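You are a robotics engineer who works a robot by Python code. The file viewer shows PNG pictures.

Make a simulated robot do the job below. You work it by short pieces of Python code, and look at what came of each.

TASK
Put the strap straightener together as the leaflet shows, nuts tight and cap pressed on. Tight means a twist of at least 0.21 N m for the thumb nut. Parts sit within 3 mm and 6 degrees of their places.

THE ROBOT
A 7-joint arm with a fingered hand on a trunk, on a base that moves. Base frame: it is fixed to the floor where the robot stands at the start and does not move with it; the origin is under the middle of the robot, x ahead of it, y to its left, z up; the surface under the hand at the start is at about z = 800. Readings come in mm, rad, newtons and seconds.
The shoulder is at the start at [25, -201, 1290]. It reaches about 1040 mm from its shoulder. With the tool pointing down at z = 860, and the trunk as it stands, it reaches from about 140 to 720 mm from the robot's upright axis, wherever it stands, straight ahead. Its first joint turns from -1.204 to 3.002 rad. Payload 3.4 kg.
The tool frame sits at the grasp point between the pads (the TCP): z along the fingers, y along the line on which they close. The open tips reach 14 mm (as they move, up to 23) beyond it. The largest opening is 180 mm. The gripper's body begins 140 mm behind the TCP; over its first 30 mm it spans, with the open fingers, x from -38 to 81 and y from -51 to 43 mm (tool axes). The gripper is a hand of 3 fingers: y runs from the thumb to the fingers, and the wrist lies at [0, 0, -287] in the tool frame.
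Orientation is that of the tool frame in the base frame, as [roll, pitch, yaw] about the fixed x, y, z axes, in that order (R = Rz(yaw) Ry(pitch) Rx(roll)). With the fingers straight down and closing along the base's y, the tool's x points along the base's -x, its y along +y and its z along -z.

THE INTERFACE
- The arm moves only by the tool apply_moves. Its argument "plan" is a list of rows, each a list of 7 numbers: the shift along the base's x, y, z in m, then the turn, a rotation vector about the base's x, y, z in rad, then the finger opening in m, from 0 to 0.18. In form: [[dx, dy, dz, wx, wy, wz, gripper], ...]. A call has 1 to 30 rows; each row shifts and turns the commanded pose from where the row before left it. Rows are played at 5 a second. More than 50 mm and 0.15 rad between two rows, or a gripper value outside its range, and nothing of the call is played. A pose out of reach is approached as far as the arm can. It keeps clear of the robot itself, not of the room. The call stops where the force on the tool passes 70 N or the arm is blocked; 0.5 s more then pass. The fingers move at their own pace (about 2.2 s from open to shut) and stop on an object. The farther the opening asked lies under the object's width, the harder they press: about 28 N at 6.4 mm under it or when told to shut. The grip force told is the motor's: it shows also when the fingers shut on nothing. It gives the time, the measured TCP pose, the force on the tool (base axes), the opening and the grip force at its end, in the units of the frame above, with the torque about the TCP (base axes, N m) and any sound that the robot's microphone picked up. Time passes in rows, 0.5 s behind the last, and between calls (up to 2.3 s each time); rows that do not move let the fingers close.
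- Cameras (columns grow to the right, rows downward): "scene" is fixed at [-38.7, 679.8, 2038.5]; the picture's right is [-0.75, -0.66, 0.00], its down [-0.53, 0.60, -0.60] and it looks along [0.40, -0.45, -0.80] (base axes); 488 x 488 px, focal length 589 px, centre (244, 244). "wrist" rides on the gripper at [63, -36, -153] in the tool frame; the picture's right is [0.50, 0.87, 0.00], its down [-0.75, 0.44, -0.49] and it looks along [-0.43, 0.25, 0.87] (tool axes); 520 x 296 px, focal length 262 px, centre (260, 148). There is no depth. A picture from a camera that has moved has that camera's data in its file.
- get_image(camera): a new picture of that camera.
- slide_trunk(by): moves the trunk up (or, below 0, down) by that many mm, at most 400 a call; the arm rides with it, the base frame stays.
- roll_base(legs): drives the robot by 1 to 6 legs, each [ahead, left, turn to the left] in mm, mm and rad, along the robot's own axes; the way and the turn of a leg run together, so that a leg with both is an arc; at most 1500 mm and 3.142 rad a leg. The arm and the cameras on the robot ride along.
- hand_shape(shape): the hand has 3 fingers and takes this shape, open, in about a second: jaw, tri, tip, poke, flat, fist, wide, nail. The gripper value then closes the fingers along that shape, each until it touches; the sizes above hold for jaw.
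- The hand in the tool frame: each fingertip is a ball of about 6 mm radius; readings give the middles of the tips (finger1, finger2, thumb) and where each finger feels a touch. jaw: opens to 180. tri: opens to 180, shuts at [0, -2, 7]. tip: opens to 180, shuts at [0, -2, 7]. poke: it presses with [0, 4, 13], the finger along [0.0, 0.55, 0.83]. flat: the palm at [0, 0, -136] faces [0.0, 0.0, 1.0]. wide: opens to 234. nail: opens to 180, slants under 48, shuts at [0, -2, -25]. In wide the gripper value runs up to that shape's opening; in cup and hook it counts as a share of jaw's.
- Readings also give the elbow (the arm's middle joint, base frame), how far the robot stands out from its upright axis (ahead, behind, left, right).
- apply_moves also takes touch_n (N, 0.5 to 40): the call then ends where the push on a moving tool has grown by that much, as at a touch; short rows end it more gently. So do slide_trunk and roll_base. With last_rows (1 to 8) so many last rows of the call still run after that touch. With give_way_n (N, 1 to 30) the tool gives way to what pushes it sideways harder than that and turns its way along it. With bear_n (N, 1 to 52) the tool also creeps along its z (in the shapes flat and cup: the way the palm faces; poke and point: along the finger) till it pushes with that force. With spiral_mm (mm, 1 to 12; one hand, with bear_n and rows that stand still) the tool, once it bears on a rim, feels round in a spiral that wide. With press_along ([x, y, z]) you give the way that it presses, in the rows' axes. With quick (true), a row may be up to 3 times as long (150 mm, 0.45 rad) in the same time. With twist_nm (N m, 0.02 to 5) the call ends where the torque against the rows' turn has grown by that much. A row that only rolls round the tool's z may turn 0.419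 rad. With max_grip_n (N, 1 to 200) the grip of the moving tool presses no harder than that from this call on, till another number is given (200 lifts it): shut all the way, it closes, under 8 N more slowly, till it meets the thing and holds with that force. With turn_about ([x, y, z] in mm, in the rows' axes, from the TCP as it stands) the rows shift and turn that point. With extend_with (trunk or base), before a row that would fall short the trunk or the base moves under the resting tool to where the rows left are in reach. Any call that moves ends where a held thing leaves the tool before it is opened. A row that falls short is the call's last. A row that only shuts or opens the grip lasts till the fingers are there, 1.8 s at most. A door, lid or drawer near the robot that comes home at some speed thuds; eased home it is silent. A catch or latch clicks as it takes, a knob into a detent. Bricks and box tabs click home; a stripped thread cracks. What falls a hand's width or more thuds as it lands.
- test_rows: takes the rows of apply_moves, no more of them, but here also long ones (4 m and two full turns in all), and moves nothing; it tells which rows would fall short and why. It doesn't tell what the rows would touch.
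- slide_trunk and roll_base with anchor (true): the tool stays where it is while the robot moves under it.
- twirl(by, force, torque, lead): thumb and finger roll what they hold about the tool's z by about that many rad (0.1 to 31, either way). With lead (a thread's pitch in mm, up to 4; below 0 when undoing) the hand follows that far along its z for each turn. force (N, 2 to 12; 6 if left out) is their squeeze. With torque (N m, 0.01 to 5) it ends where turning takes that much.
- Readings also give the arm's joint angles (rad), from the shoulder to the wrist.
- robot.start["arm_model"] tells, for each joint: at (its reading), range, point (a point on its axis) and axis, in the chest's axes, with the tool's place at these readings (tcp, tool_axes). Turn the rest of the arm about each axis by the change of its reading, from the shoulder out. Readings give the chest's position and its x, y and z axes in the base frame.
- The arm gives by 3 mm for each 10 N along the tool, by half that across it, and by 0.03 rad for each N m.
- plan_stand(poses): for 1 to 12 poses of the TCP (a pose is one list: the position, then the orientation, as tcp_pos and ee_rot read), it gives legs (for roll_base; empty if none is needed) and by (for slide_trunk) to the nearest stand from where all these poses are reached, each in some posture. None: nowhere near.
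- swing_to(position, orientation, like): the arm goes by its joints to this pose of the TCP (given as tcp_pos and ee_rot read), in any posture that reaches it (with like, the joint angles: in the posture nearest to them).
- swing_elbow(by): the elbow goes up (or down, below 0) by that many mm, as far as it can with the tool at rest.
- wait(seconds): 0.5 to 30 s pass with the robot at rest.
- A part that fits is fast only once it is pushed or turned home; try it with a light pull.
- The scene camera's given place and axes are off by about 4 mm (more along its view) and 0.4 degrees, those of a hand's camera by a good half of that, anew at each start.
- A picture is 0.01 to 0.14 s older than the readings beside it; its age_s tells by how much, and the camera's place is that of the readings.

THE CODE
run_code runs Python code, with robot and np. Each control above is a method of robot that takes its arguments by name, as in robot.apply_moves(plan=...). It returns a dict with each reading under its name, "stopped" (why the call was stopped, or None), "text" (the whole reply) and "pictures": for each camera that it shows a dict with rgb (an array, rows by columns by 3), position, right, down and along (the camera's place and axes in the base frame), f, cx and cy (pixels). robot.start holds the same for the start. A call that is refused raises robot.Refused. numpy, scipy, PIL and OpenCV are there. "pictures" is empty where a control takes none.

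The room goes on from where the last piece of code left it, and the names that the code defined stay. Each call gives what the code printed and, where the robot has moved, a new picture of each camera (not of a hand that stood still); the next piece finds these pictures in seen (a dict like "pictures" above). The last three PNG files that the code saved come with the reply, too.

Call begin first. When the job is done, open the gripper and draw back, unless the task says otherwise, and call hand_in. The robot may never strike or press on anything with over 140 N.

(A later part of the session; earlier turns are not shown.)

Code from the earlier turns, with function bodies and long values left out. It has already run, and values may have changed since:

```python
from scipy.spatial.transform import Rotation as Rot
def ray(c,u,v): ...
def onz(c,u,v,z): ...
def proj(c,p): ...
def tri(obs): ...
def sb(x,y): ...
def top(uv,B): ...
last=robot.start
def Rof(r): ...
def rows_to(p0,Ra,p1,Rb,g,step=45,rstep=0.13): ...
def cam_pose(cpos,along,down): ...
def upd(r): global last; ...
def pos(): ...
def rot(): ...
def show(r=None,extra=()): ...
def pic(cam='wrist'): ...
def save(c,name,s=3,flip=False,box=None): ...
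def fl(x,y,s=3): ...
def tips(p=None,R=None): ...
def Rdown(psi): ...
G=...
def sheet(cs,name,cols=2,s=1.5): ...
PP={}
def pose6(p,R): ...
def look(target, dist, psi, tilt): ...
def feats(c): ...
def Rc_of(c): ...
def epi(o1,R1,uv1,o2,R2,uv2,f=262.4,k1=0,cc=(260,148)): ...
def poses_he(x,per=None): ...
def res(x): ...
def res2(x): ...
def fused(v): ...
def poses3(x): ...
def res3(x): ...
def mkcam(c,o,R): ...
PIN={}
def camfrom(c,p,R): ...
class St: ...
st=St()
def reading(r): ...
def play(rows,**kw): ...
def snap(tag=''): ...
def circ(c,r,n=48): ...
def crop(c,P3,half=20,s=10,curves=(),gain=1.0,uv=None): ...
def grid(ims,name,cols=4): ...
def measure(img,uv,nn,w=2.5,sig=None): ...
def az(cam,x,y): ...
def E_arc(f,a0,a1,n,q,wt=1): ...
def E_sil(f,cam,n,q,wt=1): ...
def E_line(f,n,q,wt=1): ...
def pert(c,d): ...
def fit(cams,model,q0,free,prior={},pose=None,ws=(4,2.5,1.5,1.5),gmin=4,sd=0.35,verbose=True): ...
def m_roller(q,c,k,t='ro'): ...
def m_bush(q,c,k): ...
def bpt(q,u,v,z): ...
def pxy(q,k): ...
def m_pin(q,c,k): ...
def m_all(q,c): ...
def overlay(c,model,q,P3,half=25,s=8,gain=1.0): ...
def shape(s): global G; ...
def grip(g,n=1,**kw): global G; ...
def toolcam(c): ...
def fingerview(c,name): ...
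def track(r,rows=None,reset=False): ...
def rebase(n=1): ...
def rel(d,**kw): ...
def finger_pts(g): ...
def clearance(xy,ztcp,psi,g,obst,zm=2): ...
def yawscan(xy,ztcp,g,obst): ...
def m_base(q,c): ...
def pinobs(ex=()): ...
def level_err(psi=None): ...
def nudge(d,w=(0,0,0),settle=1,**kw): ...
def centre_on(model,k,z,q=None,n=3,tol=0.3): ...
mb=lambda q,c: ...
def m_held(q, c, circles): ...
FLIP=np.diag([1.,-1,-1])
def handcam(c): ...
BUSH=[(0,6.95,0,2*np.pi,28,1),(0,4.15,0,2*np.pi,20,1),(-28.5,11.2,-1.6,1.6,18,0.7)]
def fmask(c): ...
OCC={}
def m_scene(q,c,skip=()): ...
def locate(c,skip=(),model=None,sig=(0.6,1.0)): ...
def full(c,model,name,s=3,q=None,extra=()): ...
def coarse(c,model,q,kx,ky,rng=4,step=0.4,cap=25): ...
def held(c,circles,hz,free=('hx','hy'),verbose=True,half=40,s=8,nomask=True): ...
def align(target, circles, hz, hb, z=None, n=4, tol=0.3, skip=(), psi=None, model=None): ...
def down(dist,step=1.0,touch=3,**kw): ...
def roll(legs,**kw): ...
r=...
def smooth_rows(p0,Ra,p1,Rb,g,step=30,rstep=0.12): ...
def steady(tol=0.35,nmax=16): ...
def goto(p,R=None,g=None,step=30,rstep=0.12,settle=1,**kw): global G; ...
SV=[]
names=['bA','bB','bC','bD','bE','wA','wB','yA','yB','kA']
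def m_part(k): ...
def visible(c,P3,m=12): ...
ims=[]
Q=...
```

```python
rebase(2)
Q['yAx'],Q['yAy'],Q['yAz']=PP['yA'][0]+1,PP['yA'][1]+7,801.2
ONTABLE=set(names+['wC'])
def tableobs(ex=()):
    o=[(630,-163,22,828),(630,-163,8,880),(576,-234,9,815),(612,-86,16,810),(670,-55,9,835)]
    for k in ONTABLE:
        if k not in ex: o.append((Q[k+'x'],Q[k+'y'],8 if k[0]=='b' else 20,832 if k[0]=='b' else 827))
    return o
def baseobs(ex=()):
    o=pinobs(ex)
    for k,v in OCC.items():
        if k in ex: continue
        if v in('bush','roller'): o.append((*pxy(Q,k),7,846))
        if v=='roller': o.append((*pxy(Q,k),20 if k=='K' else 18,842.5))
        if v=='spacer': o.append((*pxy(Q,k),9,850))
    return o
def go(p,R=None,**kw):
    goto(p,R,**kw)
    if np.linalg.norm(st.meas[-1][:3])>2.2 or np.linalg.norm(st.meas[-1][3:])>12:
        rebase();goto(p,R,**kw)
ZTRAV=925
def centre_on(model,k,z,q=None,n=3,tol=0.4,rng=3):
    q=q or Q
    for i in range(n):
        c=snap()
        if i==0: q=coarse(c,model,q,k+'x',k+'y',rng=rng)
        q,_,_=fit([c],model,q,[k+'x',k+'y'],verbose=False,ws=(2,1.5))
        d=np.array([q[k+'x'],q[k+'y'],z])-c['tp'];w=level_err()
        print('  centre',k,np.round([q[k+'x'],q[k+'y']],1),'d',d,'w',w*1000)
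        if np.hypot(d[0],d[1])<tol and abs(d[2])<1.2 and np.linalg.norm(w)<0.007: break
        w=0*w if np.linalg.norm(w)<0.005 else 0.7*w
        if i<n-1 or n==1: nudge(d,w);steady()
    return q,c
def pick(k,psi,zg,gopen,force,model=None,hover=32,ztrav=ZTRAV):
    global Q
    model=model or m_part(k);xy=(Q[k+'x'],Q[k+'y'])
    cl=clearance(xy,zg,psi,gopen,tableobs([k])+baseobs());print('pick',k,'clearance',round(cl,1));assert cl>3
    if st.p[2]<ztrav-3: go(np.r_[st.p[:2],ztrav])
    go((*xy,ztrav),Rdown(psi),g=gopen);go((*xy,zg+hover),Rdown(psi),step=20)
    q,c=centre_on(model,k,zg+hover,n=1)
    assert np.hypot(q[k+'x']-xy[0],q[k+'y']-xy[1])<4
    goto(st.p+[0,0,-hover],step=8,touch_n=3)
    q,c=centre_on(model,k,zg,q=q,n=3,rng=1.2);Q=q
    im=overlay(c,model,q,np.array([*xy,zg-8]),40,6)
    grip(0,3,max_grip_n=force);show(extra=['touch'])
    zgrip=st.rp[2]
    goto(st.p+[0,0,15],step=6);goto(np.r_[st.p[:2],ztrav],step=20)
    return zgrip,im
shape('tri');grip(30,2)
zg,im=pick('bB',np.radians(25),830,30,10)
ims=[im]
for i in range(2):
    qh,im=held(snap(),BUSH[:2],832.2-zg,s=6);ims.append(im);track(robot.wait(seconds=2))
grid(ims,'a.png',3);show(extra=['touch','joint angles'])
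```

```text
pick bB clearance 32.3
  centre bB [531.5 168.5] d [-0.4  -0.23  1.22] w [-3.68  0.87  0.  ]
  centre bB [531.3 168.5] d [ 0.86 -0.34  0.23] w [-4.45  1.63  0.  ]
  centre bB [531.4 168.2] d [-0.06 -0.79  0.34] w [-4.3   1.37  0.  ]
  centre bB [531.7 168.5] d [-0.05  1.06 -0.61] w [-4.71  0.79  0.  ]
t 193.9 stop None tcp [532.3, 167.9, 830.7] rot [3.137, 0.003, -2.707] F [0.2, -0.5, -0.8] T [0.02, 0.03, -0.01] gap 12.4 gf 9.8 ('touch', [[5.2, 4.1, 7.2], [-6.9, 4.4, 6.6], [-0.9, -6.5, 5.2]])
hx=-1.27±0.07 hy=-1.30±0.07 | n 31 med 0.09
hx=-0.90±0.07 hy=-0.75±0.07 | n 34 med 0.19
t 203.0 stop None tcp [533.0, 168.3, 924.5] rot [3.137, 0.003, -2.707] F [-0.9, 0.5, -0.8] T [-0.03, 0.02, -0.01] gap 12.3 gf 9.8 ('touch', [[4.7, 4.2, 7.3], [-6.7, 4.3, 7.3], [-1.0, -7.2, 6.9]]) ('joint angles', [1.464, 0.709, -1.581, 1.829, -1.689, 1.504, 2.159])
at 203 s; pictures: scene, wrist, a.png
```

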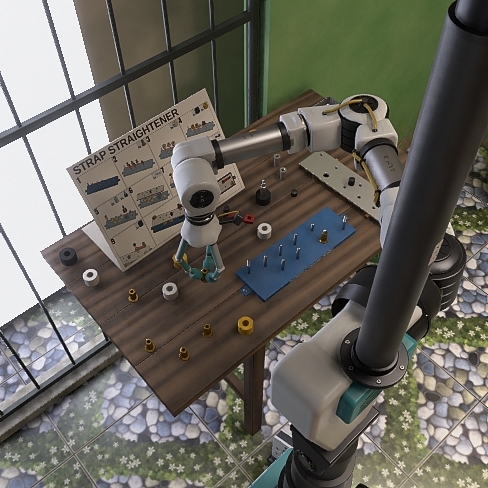

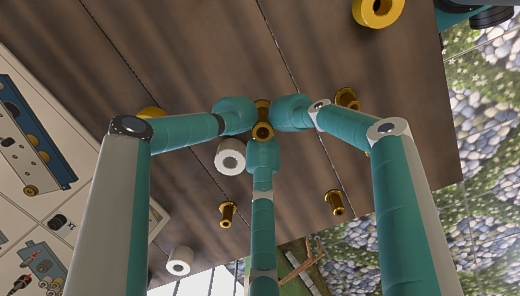

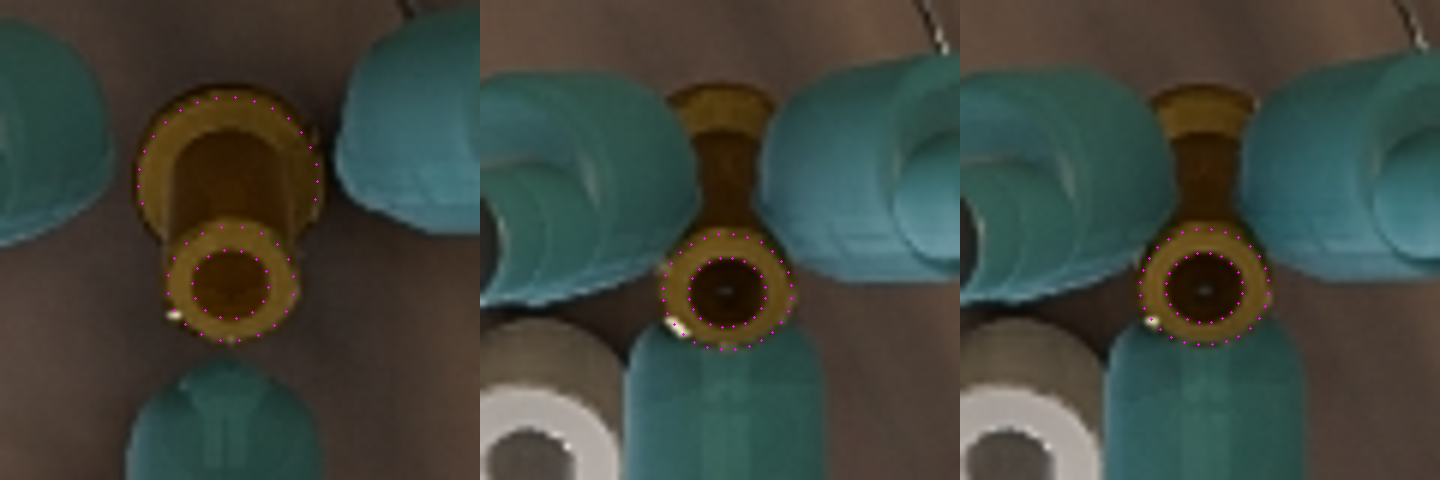

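```python
def align(target,circles,hz,hb,z=None,n=5,tol=0.4,skip=(),psi=None,model=None,half=40,s=6):
    for i in range(n):
        c0=snap();qh,im=held(c0,circles,hz,verbose=False,half=half,s=s);ptool=FLIP@np.array([qh['hx'],qh['hy'],hb])
        c=locate(c0,skip,model);pw=c['tp']+c['tR']@ptool
        d=np.r_[np.array(target[:2])-pw[:2],0 if z is None else z-c['tp'][2]]
        w=np.cross(c['tR'][:,2],[0,0,-1.]) if psi is None else Rot.from_matrix(Rdown(psi)@c['tR'].T).as_rotvec()
        print('  align held',np.round([qh['hx'],qh['hy']],2),'d',d,'w',w*1000,'D',c['D'])
        if np.hypot(d[0],d[1])<tol and abs(d[2])<1.5 and np.linalg.norm(w)<0.010: break
        w=0*w if np.linalg.norm(w)<0.007 else 0.6*w
        k=1 if np.hypot(d[0],d[1])>1.5 else 0.7
        if i<n-1: nudge(k*d*[1,1,abs(d[2])>1]-np.cross(w,c['tR']@ptool),w);steady()
    return c,d,im
def place_bush(pin,psi,zg):
    hb=800.5-zg;hz=832.2-zg;xy=pxy(Q,pin);zseat=813.8-hb
    cl=clearance(xy,zseat,psi,22,baseobs([pin])+tableobs(ONTABLE-{'wC'}));print('place',pin,'clearance',round(cl,1));assert cl>2
    go((*xy,ZTRAV),Rdown(psi));go((*xy,856+5-hb),Rdown(psi),step=15)
    c,d,im=align(xy,BUSH[:2],hz,hb,856+5-hb,skip=(pin,))
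    assert np.hypot(d[0],d[1])<0.9
    r=down(13,1,2.5)
    if r['stopped']: raise RuntimeError('early touch')
    qh,im2=held(snap(),BUSH[:2],hz,s=6)
    r=down(st.rp[2]-zseat-4,2,3)
    if not r['stopped']: r=down(9,1,2.5)
    if st.rp[2]>zseat+2: raise RuntimeError('not seated')
    grip(22,2);show(extra=['touch']);goto(st.p+[0,0,50],step=15);c=snap();OCC[pin]='bush'
    return [im,im2,crop(c,np.r_[xy,835],40,6)]
ONTABLE.discard('bB')
ims=place_bush('W3',np.radians(25),zg);grid(ims,'a.png',3)
```

```text
place W3 clearance 11.9
  align held [-0.87 -0.65] d [-1.07 -0.53  1.45] w [4.74 0.47 0.  ] D [ 0.24  0.16  0.39 -0.05  0.07  0.34]
  align held [-0.98 -1.16] d [-0.62 -1.11  0.45] w [5.51 1.39 0.  ] D [ 0.17  0.    0.65  0.18 -0.21  0.48]
  align held [-1.01 -1.1 ] d [-0.2   0.11 -0.02] w [5.38 1.16 0.  ] D [-0.33 -0.08  0.61 -0.07  0.02  0.4 ]
  down -> z 877.9 F [0.1, 0.2, -0.7] T [0.03, 0.02, 0.0] stop  
hx=-1.07±0.07 hy=-1.25±0.07 | n 33 med 0.17
  down -> z 847.5 F [-0.2, 0.2, 0.1] T [-0.03, 0.0, 0.01] stop  
  down -> z 844.5 F [0.1, 0.4, -0.7] T [0.01, 0.02, -0.02] stop stopped in row 6: the force on the tool changed by as much as was aske 
t 221.8 stop None tcp [468.8, -97.3, 845.2] rot [-3.136, -0.002, -2.706] F [1.3, -0.1, 0.1] T [0.0, 0.02, 0.03] gap 21.3 gf 0.1 ('touch', None)
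at 224 s; pictures: scene, wrist, a.png
```

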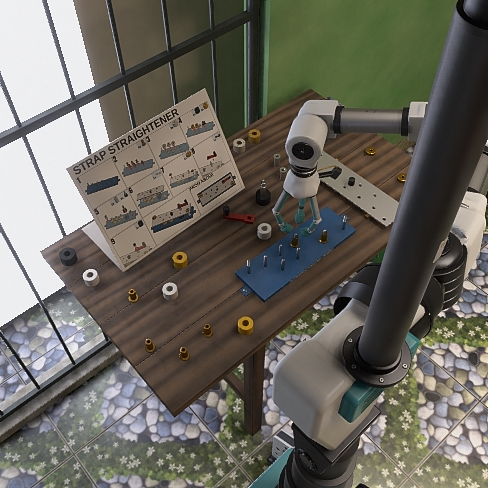

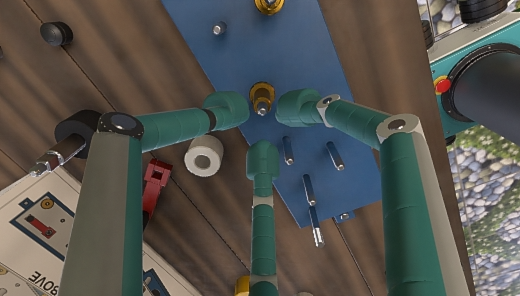

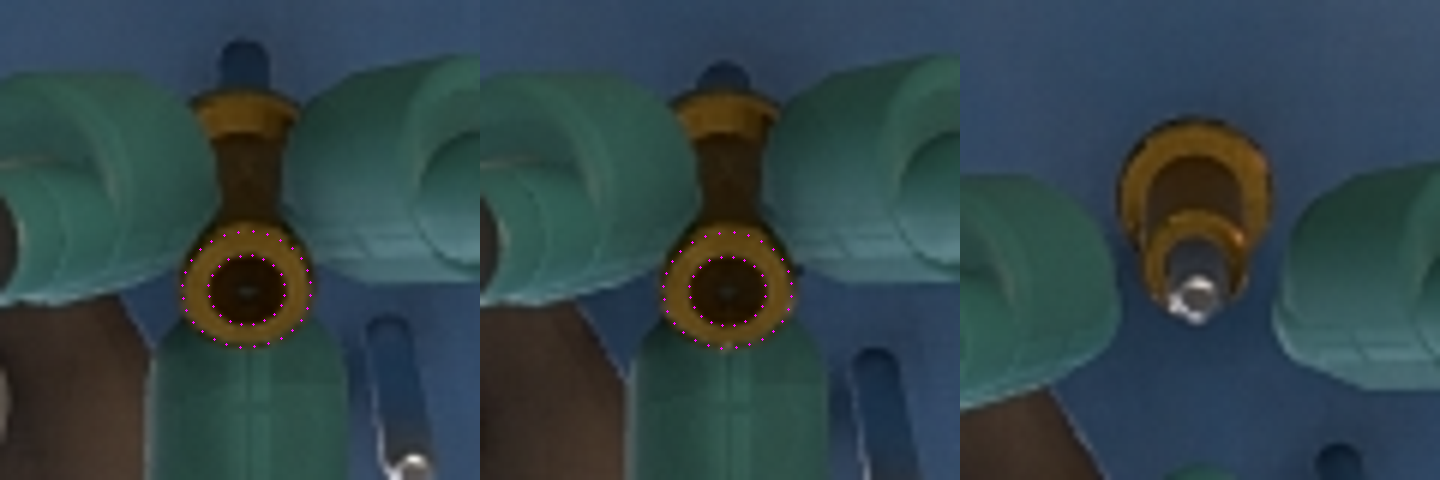

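```python
def do_bush(k,pin,deg):
    psi=np.radians(deg)
    zg,im=pick(k,psi,830,30,10);ONTABLE.discard(k)
    assert 8<last['finger_gap']<15
    return [im]+place_bush(pin,psi,zg)
ims=do_bush('bC','W2',21);grid(ims,'a.png',4)
ims+=do_bush('bE','Y2',81);grid(ims,'a.png',4)
```

```text
pick bC clearance 35.7
  centre bC [469.3 237.2] d [ 1.31 -0.08 -1.71] w [-6.56  5.07  0.  ]
  centre bC [467.9 236.6] d [-0.    0.06  0.54] w [-0.88 -2.7  -0.  ]
t 241.2 stop None tcp [468.0, 235.7, 829.8] rot [3.14, -0.002, -2.769] F [0.8, 0.2, -0.6] T [-0.01, 0.0, 0.0] gap 9.9 gf 10.2 ('touch', [[5.8, 4.5, 7.1], [-8.1, 5.2, 7.3], [-0.8, -4.3, 6.8]])
place W2 clearance 9.8
  align held [-0.85 -2.47] d [ 0.95 -3.07 -1.54] w [-7.1   1.83  0.  ] D [-0.18  0.05 -0.   -0.15  0.06  0.45]
  align held [-0.87 -2.43] d [-0.54 -1.18  0.09] w [-6.67  2.46  0.  ] D [-0.02 -0.15 -0.03 -0.22 -0.33  0.86]
  align held [-0.84 -2.44] d [ 0.14  0.69 -0.7 ] w [4.46 1.49 0.  ] D [ 0.45 -0.43 -0.3  -0.46 -0.18  0.21]
  align held [-0.81 -2.46] d [ 0.16  0.64 -0.75] w [4.27 1.4  0.  ] D [ 0.45 -0.46 -0.26 -0.4  -0.09 -0.16]
  align held [-0.84 -2.48] d [ 0.16  0.65 -0.77] w [4.29 1.43 0.  ] D [ 0.44 -0.45 -0.24 -0.39 -0.09 -0.02]
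  down -> z 875.9 F [0.7, -0.1, -0.1] T [0.01, 0.01, 0.01] stop  
hx=-0.69±0.08 hy=-2.49±0.07 | n 32 med 0.28
  down -> z 849.1 F [-0.3, -0.1, 0.5] T [0.02, 0.01, -0.03] stop  
  down -> z 843.2 F [-0.1, -0.3, 0.9] T [0.01, 0.01, 0.0] stop stopped in row 9: the force on the tool changed by as much as was aske 
t 267.7 stop None tcp [476.5, -46.3, 842.2] rot [-3.138, 0.0, -2.77] F [-0.2, 0.4, 0.0] T [-0.01, -0.02, 0.0] gap 21.9 gf 0.1 ('touch', None)
pick bE clearance 38.5
  centre bE [467.6 315.1] d [ 0.56  0.23 -1.92] w [-10.68  -3.54  -0.  ]
  centre bE [467.6 314.6] d [-0.05 -0.33  0.45] w [ 0.37 -4.43  0.  ]
t 285.3 stop None tcp [468.1, 314.0, 829.4] rot [3.137, -0.001, -1.728] F [0.2, -0.8, 0.8] T [0.0, 0.03, 0.02] gap 11.4 gf 9.7 ('touch', [[7.3, 4.3, 7.2], [-7.2, 4.9, 7.5], [-0.4, -5.3, 6.8]])
place Y2 clearance 6.9
  align held [ 1.74 -2.64] d [ 3.51  0.96 -1.05] w [-2.33 -5.   -0.  ] D [-0.05  0.34  0.35 -0.08  0.19 -0.8 ]
  align held [ 1.69 -2.85] d [ 0.97 -0.25 -0.43] w [-1.15 -4.69 -0.  ] D [ 0.55  0.61  0.08  0.14  0.24 -0.49]
  align held [ 1.68 -2.84] d [-0.05 -0.49  0.1 ] w [-1.67 -5.38 -0.  ] D [ 0.6  -0.18  0.07 -0.09  0.33 -0.96]
  align held [ 1.69 -2.84] d [-0.3   0.1  -0.53] w [-1.75 -5.11 -0.  ] D [ 0.64 -0.22  0.1   0.01  0.16 -0.81]
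  down -> z 877.7 F [-0.4, -0.6, -1.3] T [0.01, 0.01, 0.0] stop  
hx=1.37±0.08 hy=-3.17±0.07 | n 29 med 0.21
  down -> z 846.5 F [-0.2, 0.6, -0.1] T [-0.02, -0.02, 0.01] stop  
  down -> z 842.8 F [0.3, 1.3, 1.1] T [0.0, 0.02, 0.0] stop stopped in row 7: the force on the tool changed by as much as was aske 
t 311.3 stop None tcp [438.2, -64.3, 842.5] rot [3.135, 0.001, -1.727] F [1.2, -0.7, -0.1] T [0.01, 0.01, -0.02] gap 22.6 gf 0.0 ('touch', None)
at 314 s; pictures: scene, wrist, a.png
```

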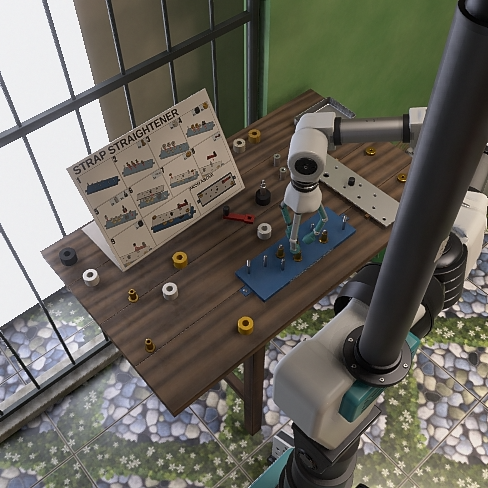

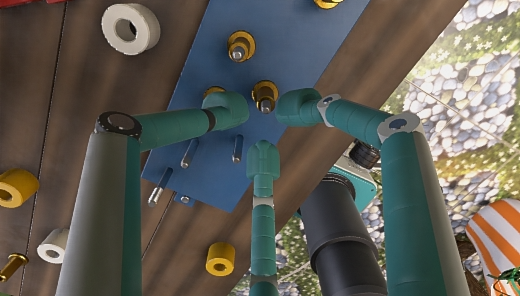

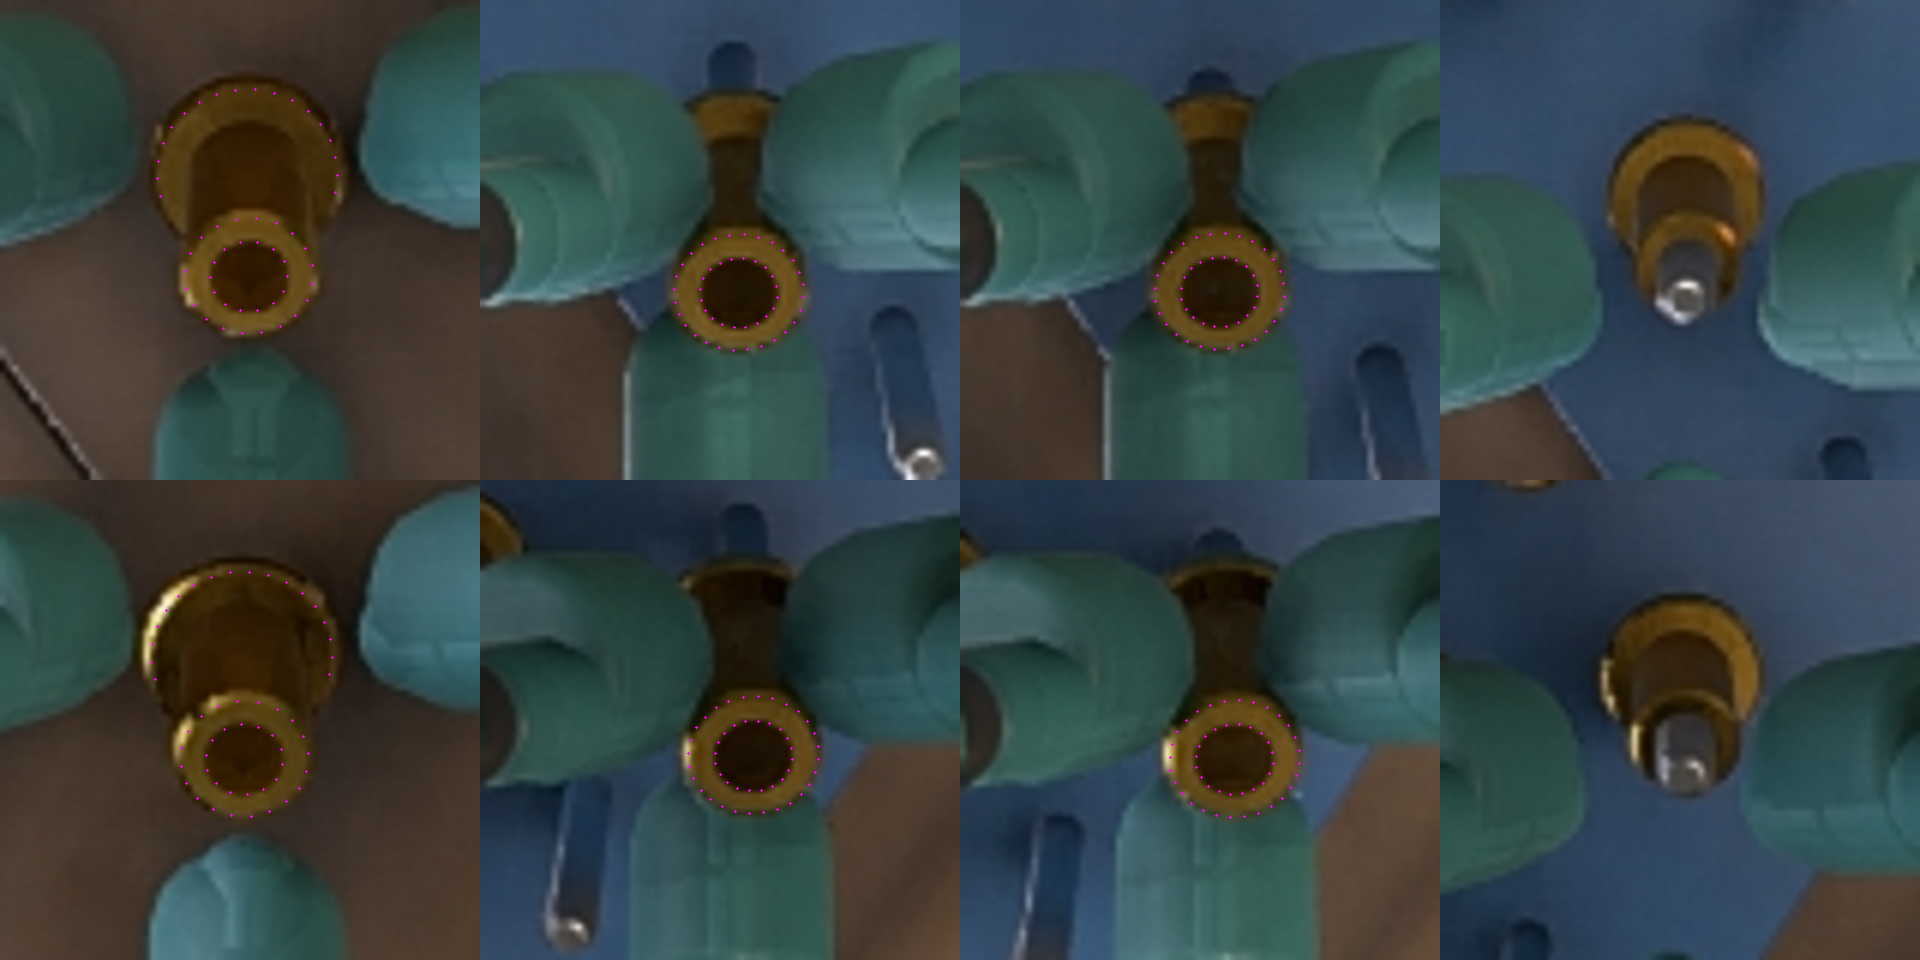

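```python
ims=do_bush('bD','Y1',81);grid(ims,'a.png',4)
def reach(*poses):
    rows=[];p0,R0_=st.p,st.R
    for p,R in poses:
        w=Rot.from_matrix(R@R0_.T).as_rotvec();rows.append(list((np.array(p)-p0)/1000)+list(w)+[G/1000]);p0,R0_=np.array(p,float),R
    t=robot.test_rows(plan=rows)['text'].split('\n')[0];print(t);return 'every row' in t
R_=Rdown(np.radians(90))
assert reach(((*st.p[:2],925),st.R),((671.6,286,925),R_),((671.6,286,828),R_))
ims+=do_bush('bA','W1',90);grid(ims,'a.png',4)
```

```text
pick bD clearance 78.5
  centre bD [542.6 353. ] d [ 0.34  0.32 -0.33] w [-7.6  -1.02 -0.  ]
  centre bD [542.5 353.3] d [-0.66  0.6   0.29] w [-1.08  2.35  0.  ]
  centre bD [543.  351.8] d [ 0.04 -0.47  0.74] w [-1.02  1.6   0.  ]
  centre bD [542.6 352.4] d [ 0.75  0.14 -0.24] w [-0.83  2.81  0.  ]
t 333.4 stop None tcp [542.3, 352.2, 830.2] rot [-3.14, 0.001, -1.726] F [-1.0, 0.7, 0.3] T [0.0, 0.0, 0.02] gap 11.4 gf 7.0 ('touch', [[5.9, 3.1, 7.2], [-6.4, 2.6, 6.7], [0.2, -7.2, 6.1]])
place Y1 clearance 6.9
  align held [0.02 1.46] d [-1.93  0.17  0.04] w [-5.36  3.27  0.  ] D [ 0.63  0.76 -0.2  -0.23 -0.32  1.1 ]
  align held [0.19 1.56] d [-0.05  0.    0.5 ] w [-5.44  3.47  0.  ] D [ 0.17 -0.1   0.09 -0.38 -0.11  0.5 ]
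  down -> z 878.0 F [1.0, -0.1, -0.2] T [0.0, -0.02, -0.02] stop  
hx=0.49±0.07 hy=1.55±0.07 | n 31 med 0.19
  down -> z 846.8 F [0.1, 0.9, -0.2] T [0.02, -0.04, -0.01] stop  
  down -> z 844.1 F [-0.3, 1.2, 0.6] T [0.0, -0.02, 0.01] stop stopped in row 6: the force on the tool changed by as much as was aske 
t 356.0 stop None tcp [440.8, -13.7, 842.1] rot [-3.14, 0.006, -1.727] F [0.4, 0.2, 0.0] T [0.01, 0.03, 0.02] gap 22.4 gf 0.2 ('touch', None)
every row is in reach
pick bA clearance 25.3
  centre bA [671.7 285. ] d [-0.84  0.39  0.18] w [-6.74  2.63  0.  ]
  centre bA [672.  286.8] d [-0.31  0.27 -0.04] w [2.92 0.8  0.  ]
  centre bA [672.2 286.7] d [ 0.85  0.7  -0.28] w [3.39 0.93 0.  ]
  centre bA [671.9 285.9] d [ 0.31 -0.81  1.19] w [3.97 0.87 0.  ]
t 376.1 stop None tcp [672.4, 286.8, 828.5] rot [-3.14, -0.003, -1.57] F [0.4, -0.4, 0.7] T [0.02, 0.02, 0.01] gap 10.7 gf 8.6 ('touch', [[6.2, 5.3, 7.0], [-4.3, 2.5, 7.4], [0.9, -6.8, 6.8]])
place W1 clearance 6.3
  align held [ 1.34 -0.62] d [0.37 1.76 0.8 ] w [-3.51 -0.92 -0.  ] D [-0.48  0.76  0.48  0.08 -0.11  0.51]
  align held [ 1.5  -0.69] d [0.17 0.02 0.82] w [-3.64 -0.38 -0.  ] D [-0.47  0.43  0.81 -0.12 -0.04  0.37]
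  down -> z 875.7 F [-0.1, 0.7, -0.7] T [0.0, -0.02, -0.01] stop  
hx=1.49±0.07 hy=-1.05±0.07 | n 32 med 0.16
  down -> z 845.3 F [1.1, 1.1, 0.4] T [-0.02, -0.01, 0.02] stop  
  down -> z 842.4 F [1.5, 1.0, 0.5] T [-0.03, -0.01, 0.0] stop stopped in row 6: the force on the tool changed by as much as was aske 
t 399.2 stop None tcp [483.9, 9.2, 841.4] rot [3.141, 0.003, -1.57] F [-0.5, -0.3, 0.1] T [0.0, 0.0, 0.01] gap 21.5 gf 0.0 ('touch', None)
at 402 s; pictures: scene, wrist, a.png
```

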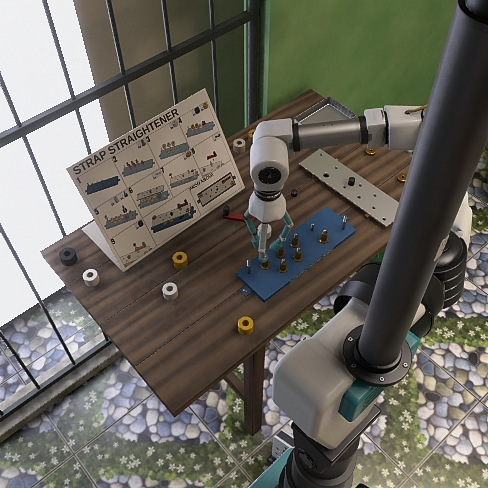

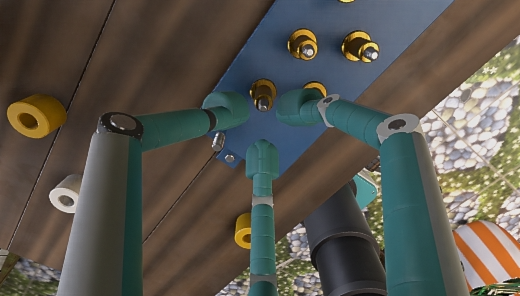

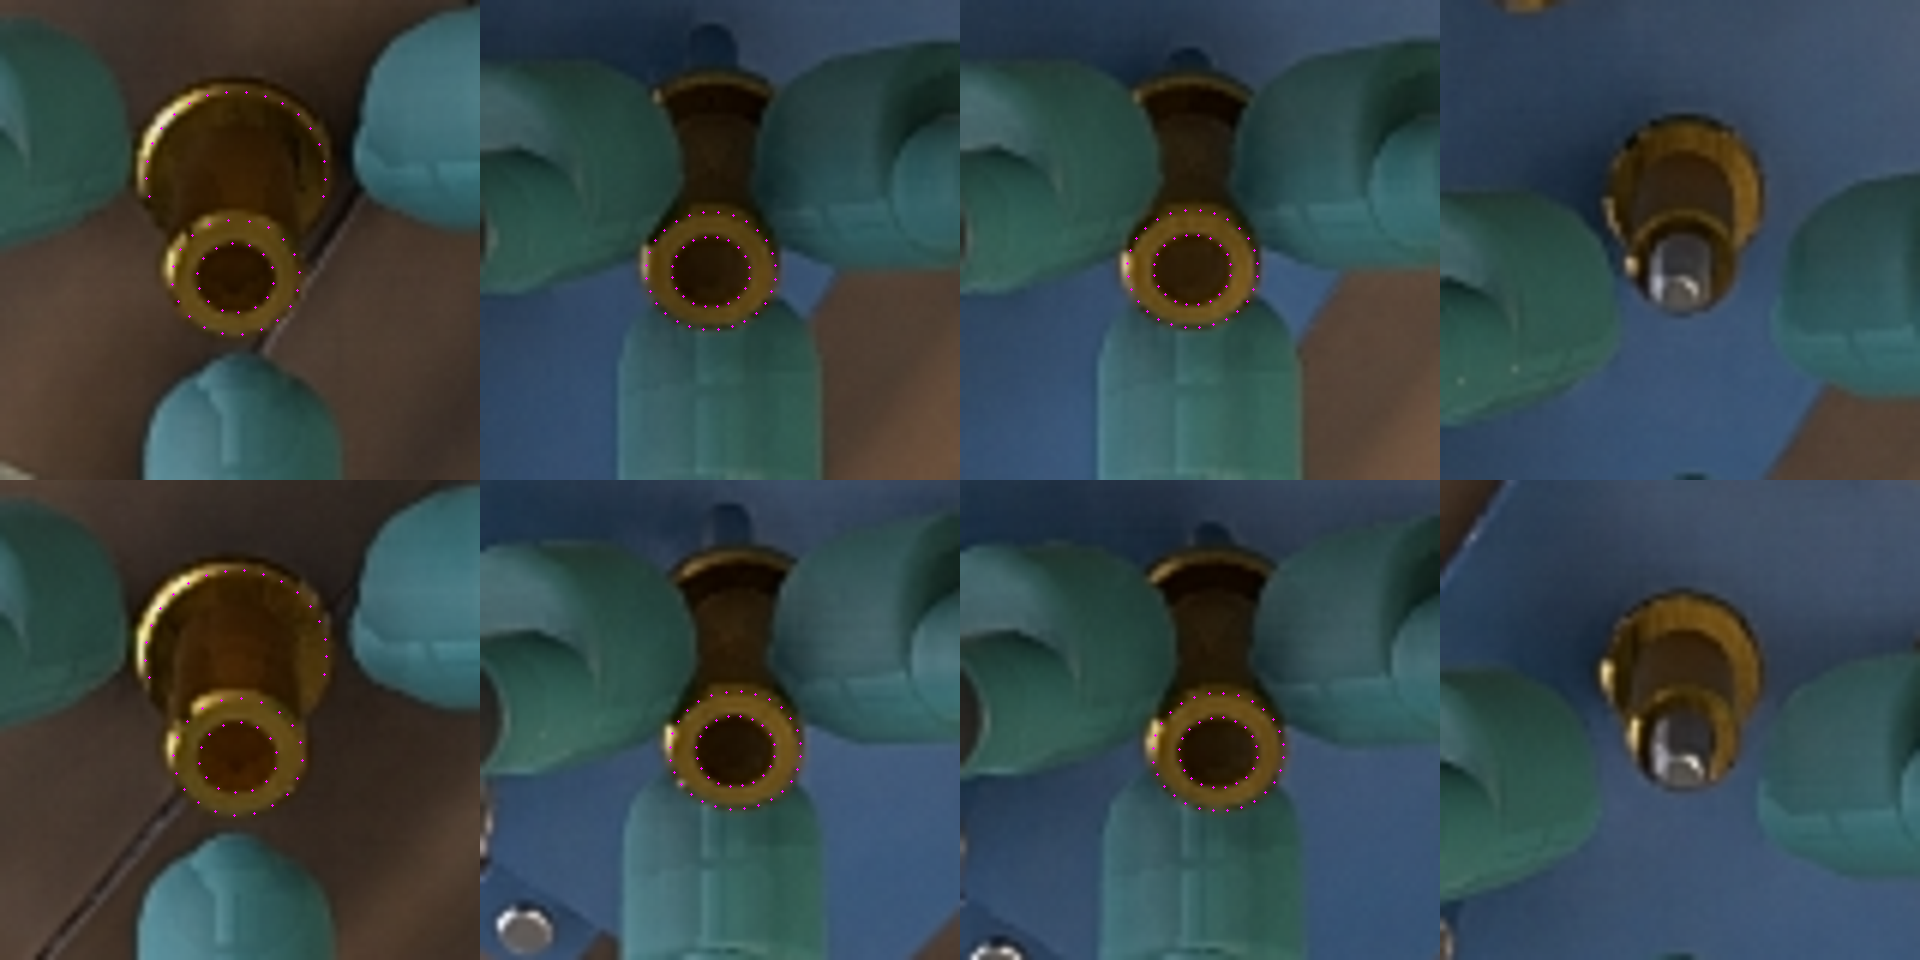

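```python
def best(pin,z,g,occ):
    global OCC
    old=OCC;OCC=dict(OCC,**occ);ob=baseobs([pin]);OCC=old
    s=[(round(float(clearance(pxy(Q,pin),z,np.radians(a),g,ob)),1),a) for a in range(0,120,2)]
    return sorted(s)[::-1][:2]
occ={}
for pin in ['W2','W1','W3','Y1','Y2','K']:
    print(pin,[(z,best(pin,z,44 if pin!='K' else 48,occ)) for z in (843,850,856,860)]);occ[pin]='roller'
```

```text
W2 [(843, [(6.8, 22), (5.8, 24)]), (850, [(6.8, 22), (5.8, 24)]), (856, [(6.8, 22), (5.9, 24)]), (860, [(7.9, 22), (7.2, 24)])]
W1 [(843, [(-0.6, 28), (-0.9, 34)]), (850, [(-0.6, 28), (-0.9, 34)]), (856, [(1.7, 84), (1.5, 82)]), (860, [(3.9, 84), (3.5, 86)])]
W3 [(843, [(2.2, 14), (0.8, 16)]), (850, [(2.2, 14), (1.6, 16)]), (856, [(3.5, 20), (3.5, 18)]), (860, [(6.0, 18), (5.9, 20)])]
Y1 [(843, [(-4.2, 82), (-5.0, 84)]), (850, [(-2.5, 90), (-2.5, 88)]), (856, [(1.5, 84), (1.5, 82)]), (860, [(3.8, 82), (3.2, 84)])]
Y2 [(843, [(-4.3, 82), (-5.1, 84)]), (850, [(-2.5, 90), (-2.5, 88)]), (856, [(1.5, 84), (1.5, 82)]), (860, [(3.8, 82), (3.1, 84)])]
K [(843, [(10.4, 44), (9.9, 46)]), (850, [(11.5, 42), (11.3, 44)]), (856, [(12.7, 42), (12.0, 44)]), (860, [(14.3, 42), (13.9, 44)])]
at 402 s; pictures: none, as the robot has not moved
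```

```python
for order in (['W1','W2','W3'],['W1','W3','W2']):
    occ={}
    for pin in order:
        print(pin,[(z,best(pin,z,44,occ)[0]) for z in (844,850,856,860)]);occ[pin]='roller'
occ={'W1':'roller','W2':'roller','W3':'roller'}
print('Y2 first',[(z,best('Y2',z,44,occ)[0]) for z in (844,850,856,860)]);occ['Y2']='roller'
print('Y1',[(z,best('Y1',z,44,occ)[0]) for z in (844,850,856,860)])
zg,im=pick('wB',np.radians(28),827,52,10);ONTABLE.discard('wB')
ROL=[(0,18.0,0,2*np.pi,48,1),(0,7.95,0,2*np.pi,24,1),(-25,18,-0.7,0.7,12,0.5)]
qh,im2=held(snap(),ROL[:2],826.3-zg,half=48,s=5);grid([im,im2],'a.png',2)
```

```text
W1 [(844, (3.3, 86)), (850, (3.3, 86)), (856, (4.7, 90)), (860, (5.9, 88))]
W2 [(844, (1.4, 14)), (850, (1.7, 16)), (856, (3.6, 18)), (860, (6.0, 18))]
W3 [(844, (2.2, 14)), (850, (2.2, 14)), (856, (3.5, 20)), (860, (6.0, 18))]
W1 [(844, (3.3, 86)), (850, (3.3, 86)), (856, (4.7, 90)), (860, (5.9, 88))]
W3 [(844, (6.8, 22)), (850, (6.8, 22)), (856, (7.6, 24)), (860, (8.7, 24))]
W2 [(844, (-3.5, 86)), (850, (-1.5, 82)), (856, (2.8, 22)), (860, (4.5, 22))]
Y2 first [(844, (-4.2, 82)), (850, (-2.5, 90)), (856, (1.5, 84)), (860, (3.8, 82))]
Y1 [(844, (-4.2, 82)), (850, (-2.5, 88)), (856, (1.5, 84)), (860, (3.8, 82))]
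pick wB clearance 20.1
  centre wB [611.9 218.8] d [0.44 1.07 0.45] w [-4.11  3.89  0.  ]
  centre wB [611.4 218. ] d [ 0.27 -0.79  1.23] w [ 1.63 -4.31  0.  ]
  centre wB [611.6 217.2] d [-0.57  0.36 -0.9 ] w [ 1.38 -3.13  0.  ]
  centre wB [610.8 218.1] d [-0.14 -0.24  0.32] w [ 0.53 -3.06  0.  ]
t 418.1 stop None tcp [611.0, 218.3, 826.4] rot [-3.142, -0.004, -2.65] F [0.5, 0.0, -0.1] T [0.05, 0.01, 0.02] gap 30.0 gf 7.4 ('touch', [[14.8, 9.6, 6.8], [-16.1, 9.6, 6.6], [1.1, -16.8, 6.5]])
hx=-0.59±0.05 hy=-1.46±0.05 | n 59 med 0.15
at 424 s; pictures: scene, wrist, a.png
```

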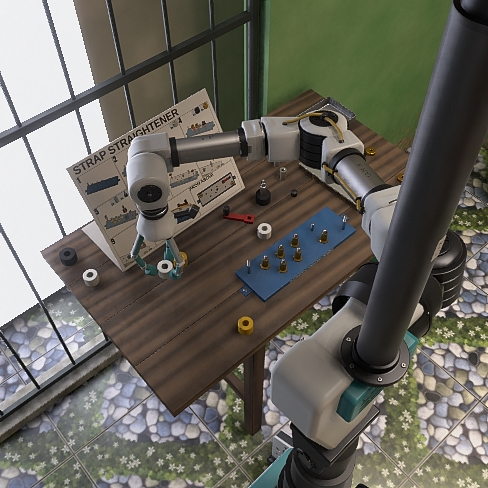

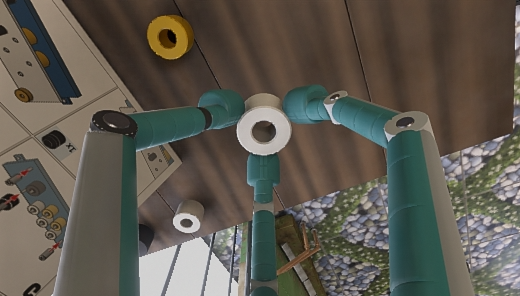

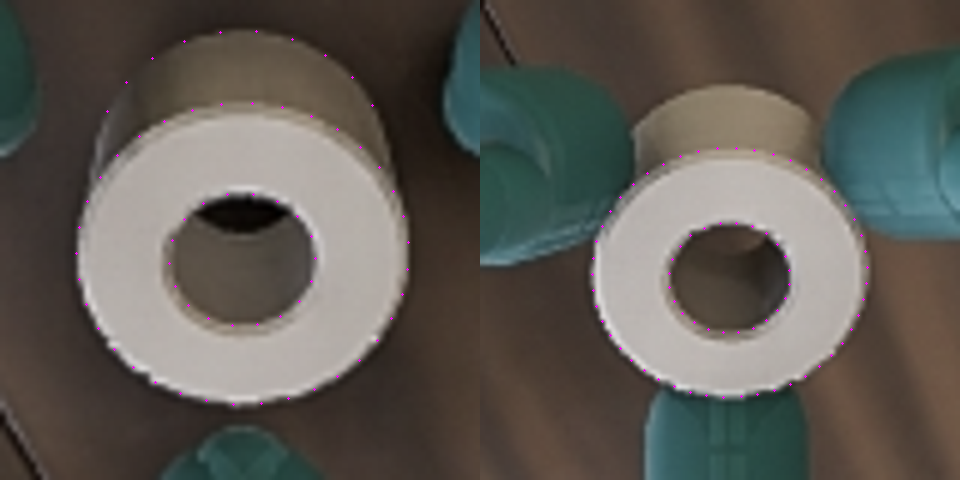

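```python
def place_roller(pin,deg,zg,zrel=None,R=18.0,gopen=44):
    psi=np.radians(deg);hb=800.5-zg;hz=826.3-zg;xy=pxy(Q,pin);zseat=816.8-hb
    circles=[(0,R,0,2*np.pi,48,1),(0,7.95,0,2*np.pi,24,1)]
    cl=clearance(xy,zrel or zseat,psi,gopen,baseobs([pin])+tableobs(ONTABLE-{'wC'}));print('place',pin,'clearance',round(cl,1),'zseat',zseat);assert cl>1
    go((*xy,ZTRAV),Rdown(psi));go((*xy,856+4-hb),Rdown(psi),step=15)
    c,d,im=align(xy,circles,hz,hb,856+4-hb,skip=(pin,),half=48,s=5,tol=0.45)
    assert np.hypot(d[0],d[1])<0.9
    r=down(22,1,2.5)   # roller bottom to 838, 7 mm over the bush
    if r['stopped']: raise RuntimeError('early touch')
    qh,im2=held(snap(),circles,hz,half=48,s=5)
    if zrel: r=down(st.rp[2]-zrel,1,2.5)
    else:
        r=down(st.rp[2]-zseat-4,1.5,2.5)
        if not r['stopped']: r=down(8,1,2.5)
    show(extra=['touch'])
    grip(gopen,2);show(extra=['touch']);goto(st.p+[0,0,50],step=15);c=snap();OCC[pin]='roller'
    return [im,im2,crop(c,np.r_[xy,835],48,5)]
def m_scene(q,c,skip=()):
    els=m_base(q,c)
    for k in PIN:
        if k in skip: continue
        o=OCC.get(k)
        if o is None: els+=m_pin(q,c,k)
        elif k[0]!='S' and k!='D':
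            els+=[E_arc(lambda q,k=k:(*pxy(q,k),q['pz'],q['pT']),0,2*np.pi,10,q,0.7),E_sil(lambda q,k=k:(*pxy(q,k),847,853,q['pR']),c,3,q,0.7)]
    return els
ims=place_roller('W1',86,zg);grid(ims,'a.png',3)
```

```text
place W1 clearance 3.3 zseat 842.8746955837476
  align held [-0.46 -1.28] d [ 1.79 -1.39 -0.11] w [-0.17  3.98  0.  ] D [ 0.27 -0.16 -0.22 -0.22 -0.18  0.49]
  align held [-0.44 -1.28] d [ 0.54 -0.18  0.06] w [-0.14  3.1   0.  ] D [ 0.42  0.46 -0.15 -0.16 -0.35  0.72]
  align held [-0.44 -1.28] d [ 0.52 -0.16  0.04] w [-0.13  3.11  0.  ] D [ 0.44  0.54 -0.19 -0.16 -0.35  0.64]
  align held [-0.45 -1.28] d [-0.29 -0.15  0.22] w [-0.08  3.81  0.  ] D [ 0.11 -0.14 -0.15 -0.26 -0.31  0.67]
  down -> z 864.5 F [0.0, -0.1, -1.1] T [0.03, 0.02, 0.0] stop  
hx=-0.47±0.05 hy=-1.30±0.05 | n 55 med 0.11
  down -> z 845.6 F [0.0, 0.1, -0.9] T [0.02, -0.01, 0.05] stop  
  down -> z 844.0 F [0.7, -0.7, 0.8] T [0.0, 0.01, 0.02] stop stopped in row 5: the force on the tool changed by as much as was aske 
t 444.4 stop stopped in row 5: the force on the tool changed by as much as was asked; the commanded pose now lies on the row's line, as far along as the tool got tcp [485.9, 5.3, 844.3] rot [-3.139, -0.002, -1.64] F [0.7, -0.7, 0.8] T [0.0, 0.01, 0.02] gap 30.6 gf 8.7 ('touch', [[15.4, 9.6, 6.7], [-16.2, 9.0, 6.4], [-0.5, -16.2, 7.2]])
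t 445.7 stop None tcp [485.9, 5.0, 843.9] rot [-3.139, 0.0, -1.641] F [-0.5, -0.6, 0.7] T [0.0, -0.02, -0.01] gap 42.8 gf 0.0 ('touch', None)
at 448 s; pictures: scene, wrist, a.png
```

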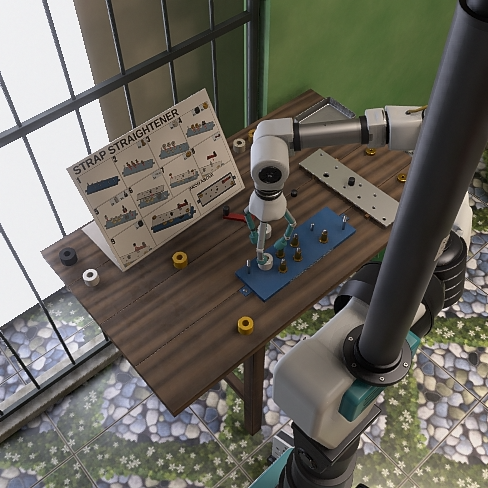

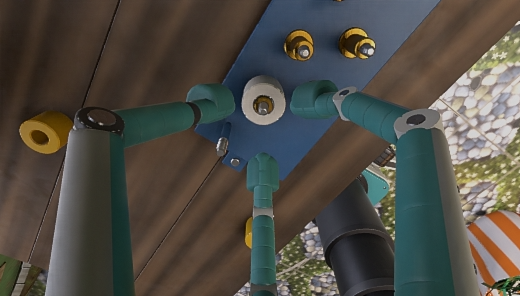

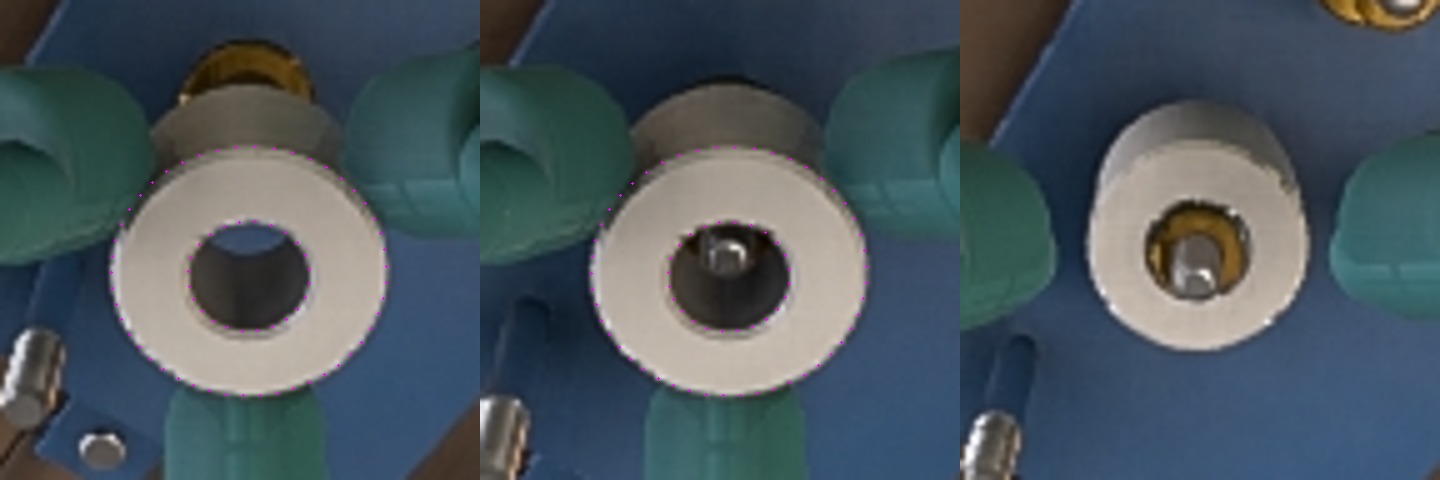

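```python
def bestyaw(k,zg,g,lo=0,hi=120):
    ob=tableobs([k])+baseobs()
    s=sorted([(round(float(clearance((Q[k+'x'],Q[k+'y']),zg,np.radians(a),g,ob)),1),a) for a in range(lo,hi,4)])[::-1];print(k,s[:3]);return s[0][1]
a=bestyaw('wC',827,50)
zg,im=pick('wC',np.radians(a),827,50,10);ONTABLE.discard('wC')
ims=[im]+place_roller('W2',15,zg);grid(ims,'a.png',4)
for k in('wA','kA','yA','yB'):
    R_=Rdown(np.radians(60));reach(((*st.p[:2],925),st.R),((Q[k+'x'],Q[k+'y'],925),R_),((Q[k+'x'],Q[k+'y'],825),R_))
```

```text
wC [(15.1, 24), (14.9, 28), (11.5, 32)]
pick wC clearance 15.1
  centre wC [556.4 -76.7] d [ 0.92  0.14 -0.05] w [-3.6   4.29  0.  ]
  centre wC [556.3 -76.5] d [-0.08 -0.4   0.05] w [ 0.09 -4.53  0.  ]
  centre wC [556.3 -76.5] d [-0.11 -0.4  -0.05] w [ 0.07 -4.47  0.  ]
  centre wC [556.3 -76.5] d [-0.11 -0.38 -0.05] w [ 0.09 -4.47  0.  ]
t 464.3 stop None tcp [556.7, -75.5, 826.9] rot [3.14, -0.004, -2.719] F [0.6, -0.4, 0.7] T [-0.04, 0.02, 0.01] gap 32.3 gf 9.8 ('touch', [[15.1, 8.9, 6.2], [-15.5, 8.7, 6.3], [-0.4, -18.1, 6.1]])
place W2 clearance 1.7 zseat 843.2687064582412
  align held [-0.02  0.52] d [ 0.79  0.65 -0.32] w [-0.2   1.06  0.  ] D [ 0.16  0.51  0.6  -0.06 -0.    0.06]
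  align held [-0.01  0.52] d [ 0.46 -0.49  0.25] w [0.06 0.98 0.  ] D [ 0.78  0.16  0.24 -0.18 -0.19  0.28]
  align held [-0.02  0.53] d [ 0.45 -0.5   0.14] w [-0.06  1.11  0.  ] D [ 0.78  0.11  0.36 -0.1  -0.28  0.15]
  align held [-0.02  0.53] d [-0.43  1.    0.43] w [-1.21  0.37  0.  ] D [ 0.16 -0.28  0.09 -0.16  0.12  0.4 ]
  align held [-0.02  0.53] d [-0.19 -0.51  0.39] w [0.06 0.93 0.  ] D [-0.11 -0.5   0.41 -0.29 -0.54  0.45]
  down -> z 864.4 F [-0.4, -0.7, -0.9] T [-0.01, 0.01, -0.03] stop  
hx=-0.12±0.05 hy=0.78±0.05 | n 59 med 0.14
  down -> z 847.3 F [-0.4, 0.0, 0.4] T [0.0, 0.05, -0.01] stop  
  down -> z 843.7 F [-0.4, 0.3, 1.9] T [0.03, 0.02, -0.03] stop stopped in row 7: the force on the tool changed by as much as was aske 
t 488.7 stop stopped in row 7: the force on the tool changed by as much as was asked; the commanded pose now lies on the row's line, as far along as the tool got tcp [476.7, -42.8, 843.8] rot [3.141, 0.001, -2.879] F [-0.4, 0.3, 1.9] T [0.03, 0.02, -0.03] gap 32.3 gf 10.4 ('touch', [[14.8, 7.9, 6.5], [-15.4, 7.8, 6.2], [-0.1, -18.1, 6.5]])
t 490.2 stop None tcp [476.4, -42.6, 843.5] rot [3.141, 0.001, -2.879] F [0.6, -0.1, 0.0] T [-0.02, 0.01, -0.01] gap 43.8 gf 0.1 ('touch', None)
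would fall short: row 3 (row 3: joint 4 at its end (1 is at the shoulder); short by 47.0 mm and 0.0 rad; another posture of the arm reaches the last pose; with extend_with the robot looks for a place from which the rows are in reach)
would fall short: row 2, 3 (row 2: joint 4 at its end (1 is at the shoulder); short by 94.0 mm and 0.14 rad; the last pose is in reach with the trunk moved by -250.0 mm; with extend_with the robot looks for a place from which the rows are in reach)
every row is in reach
every row is in reach
at 493 s; pictures: scene, wrist, a.png
```

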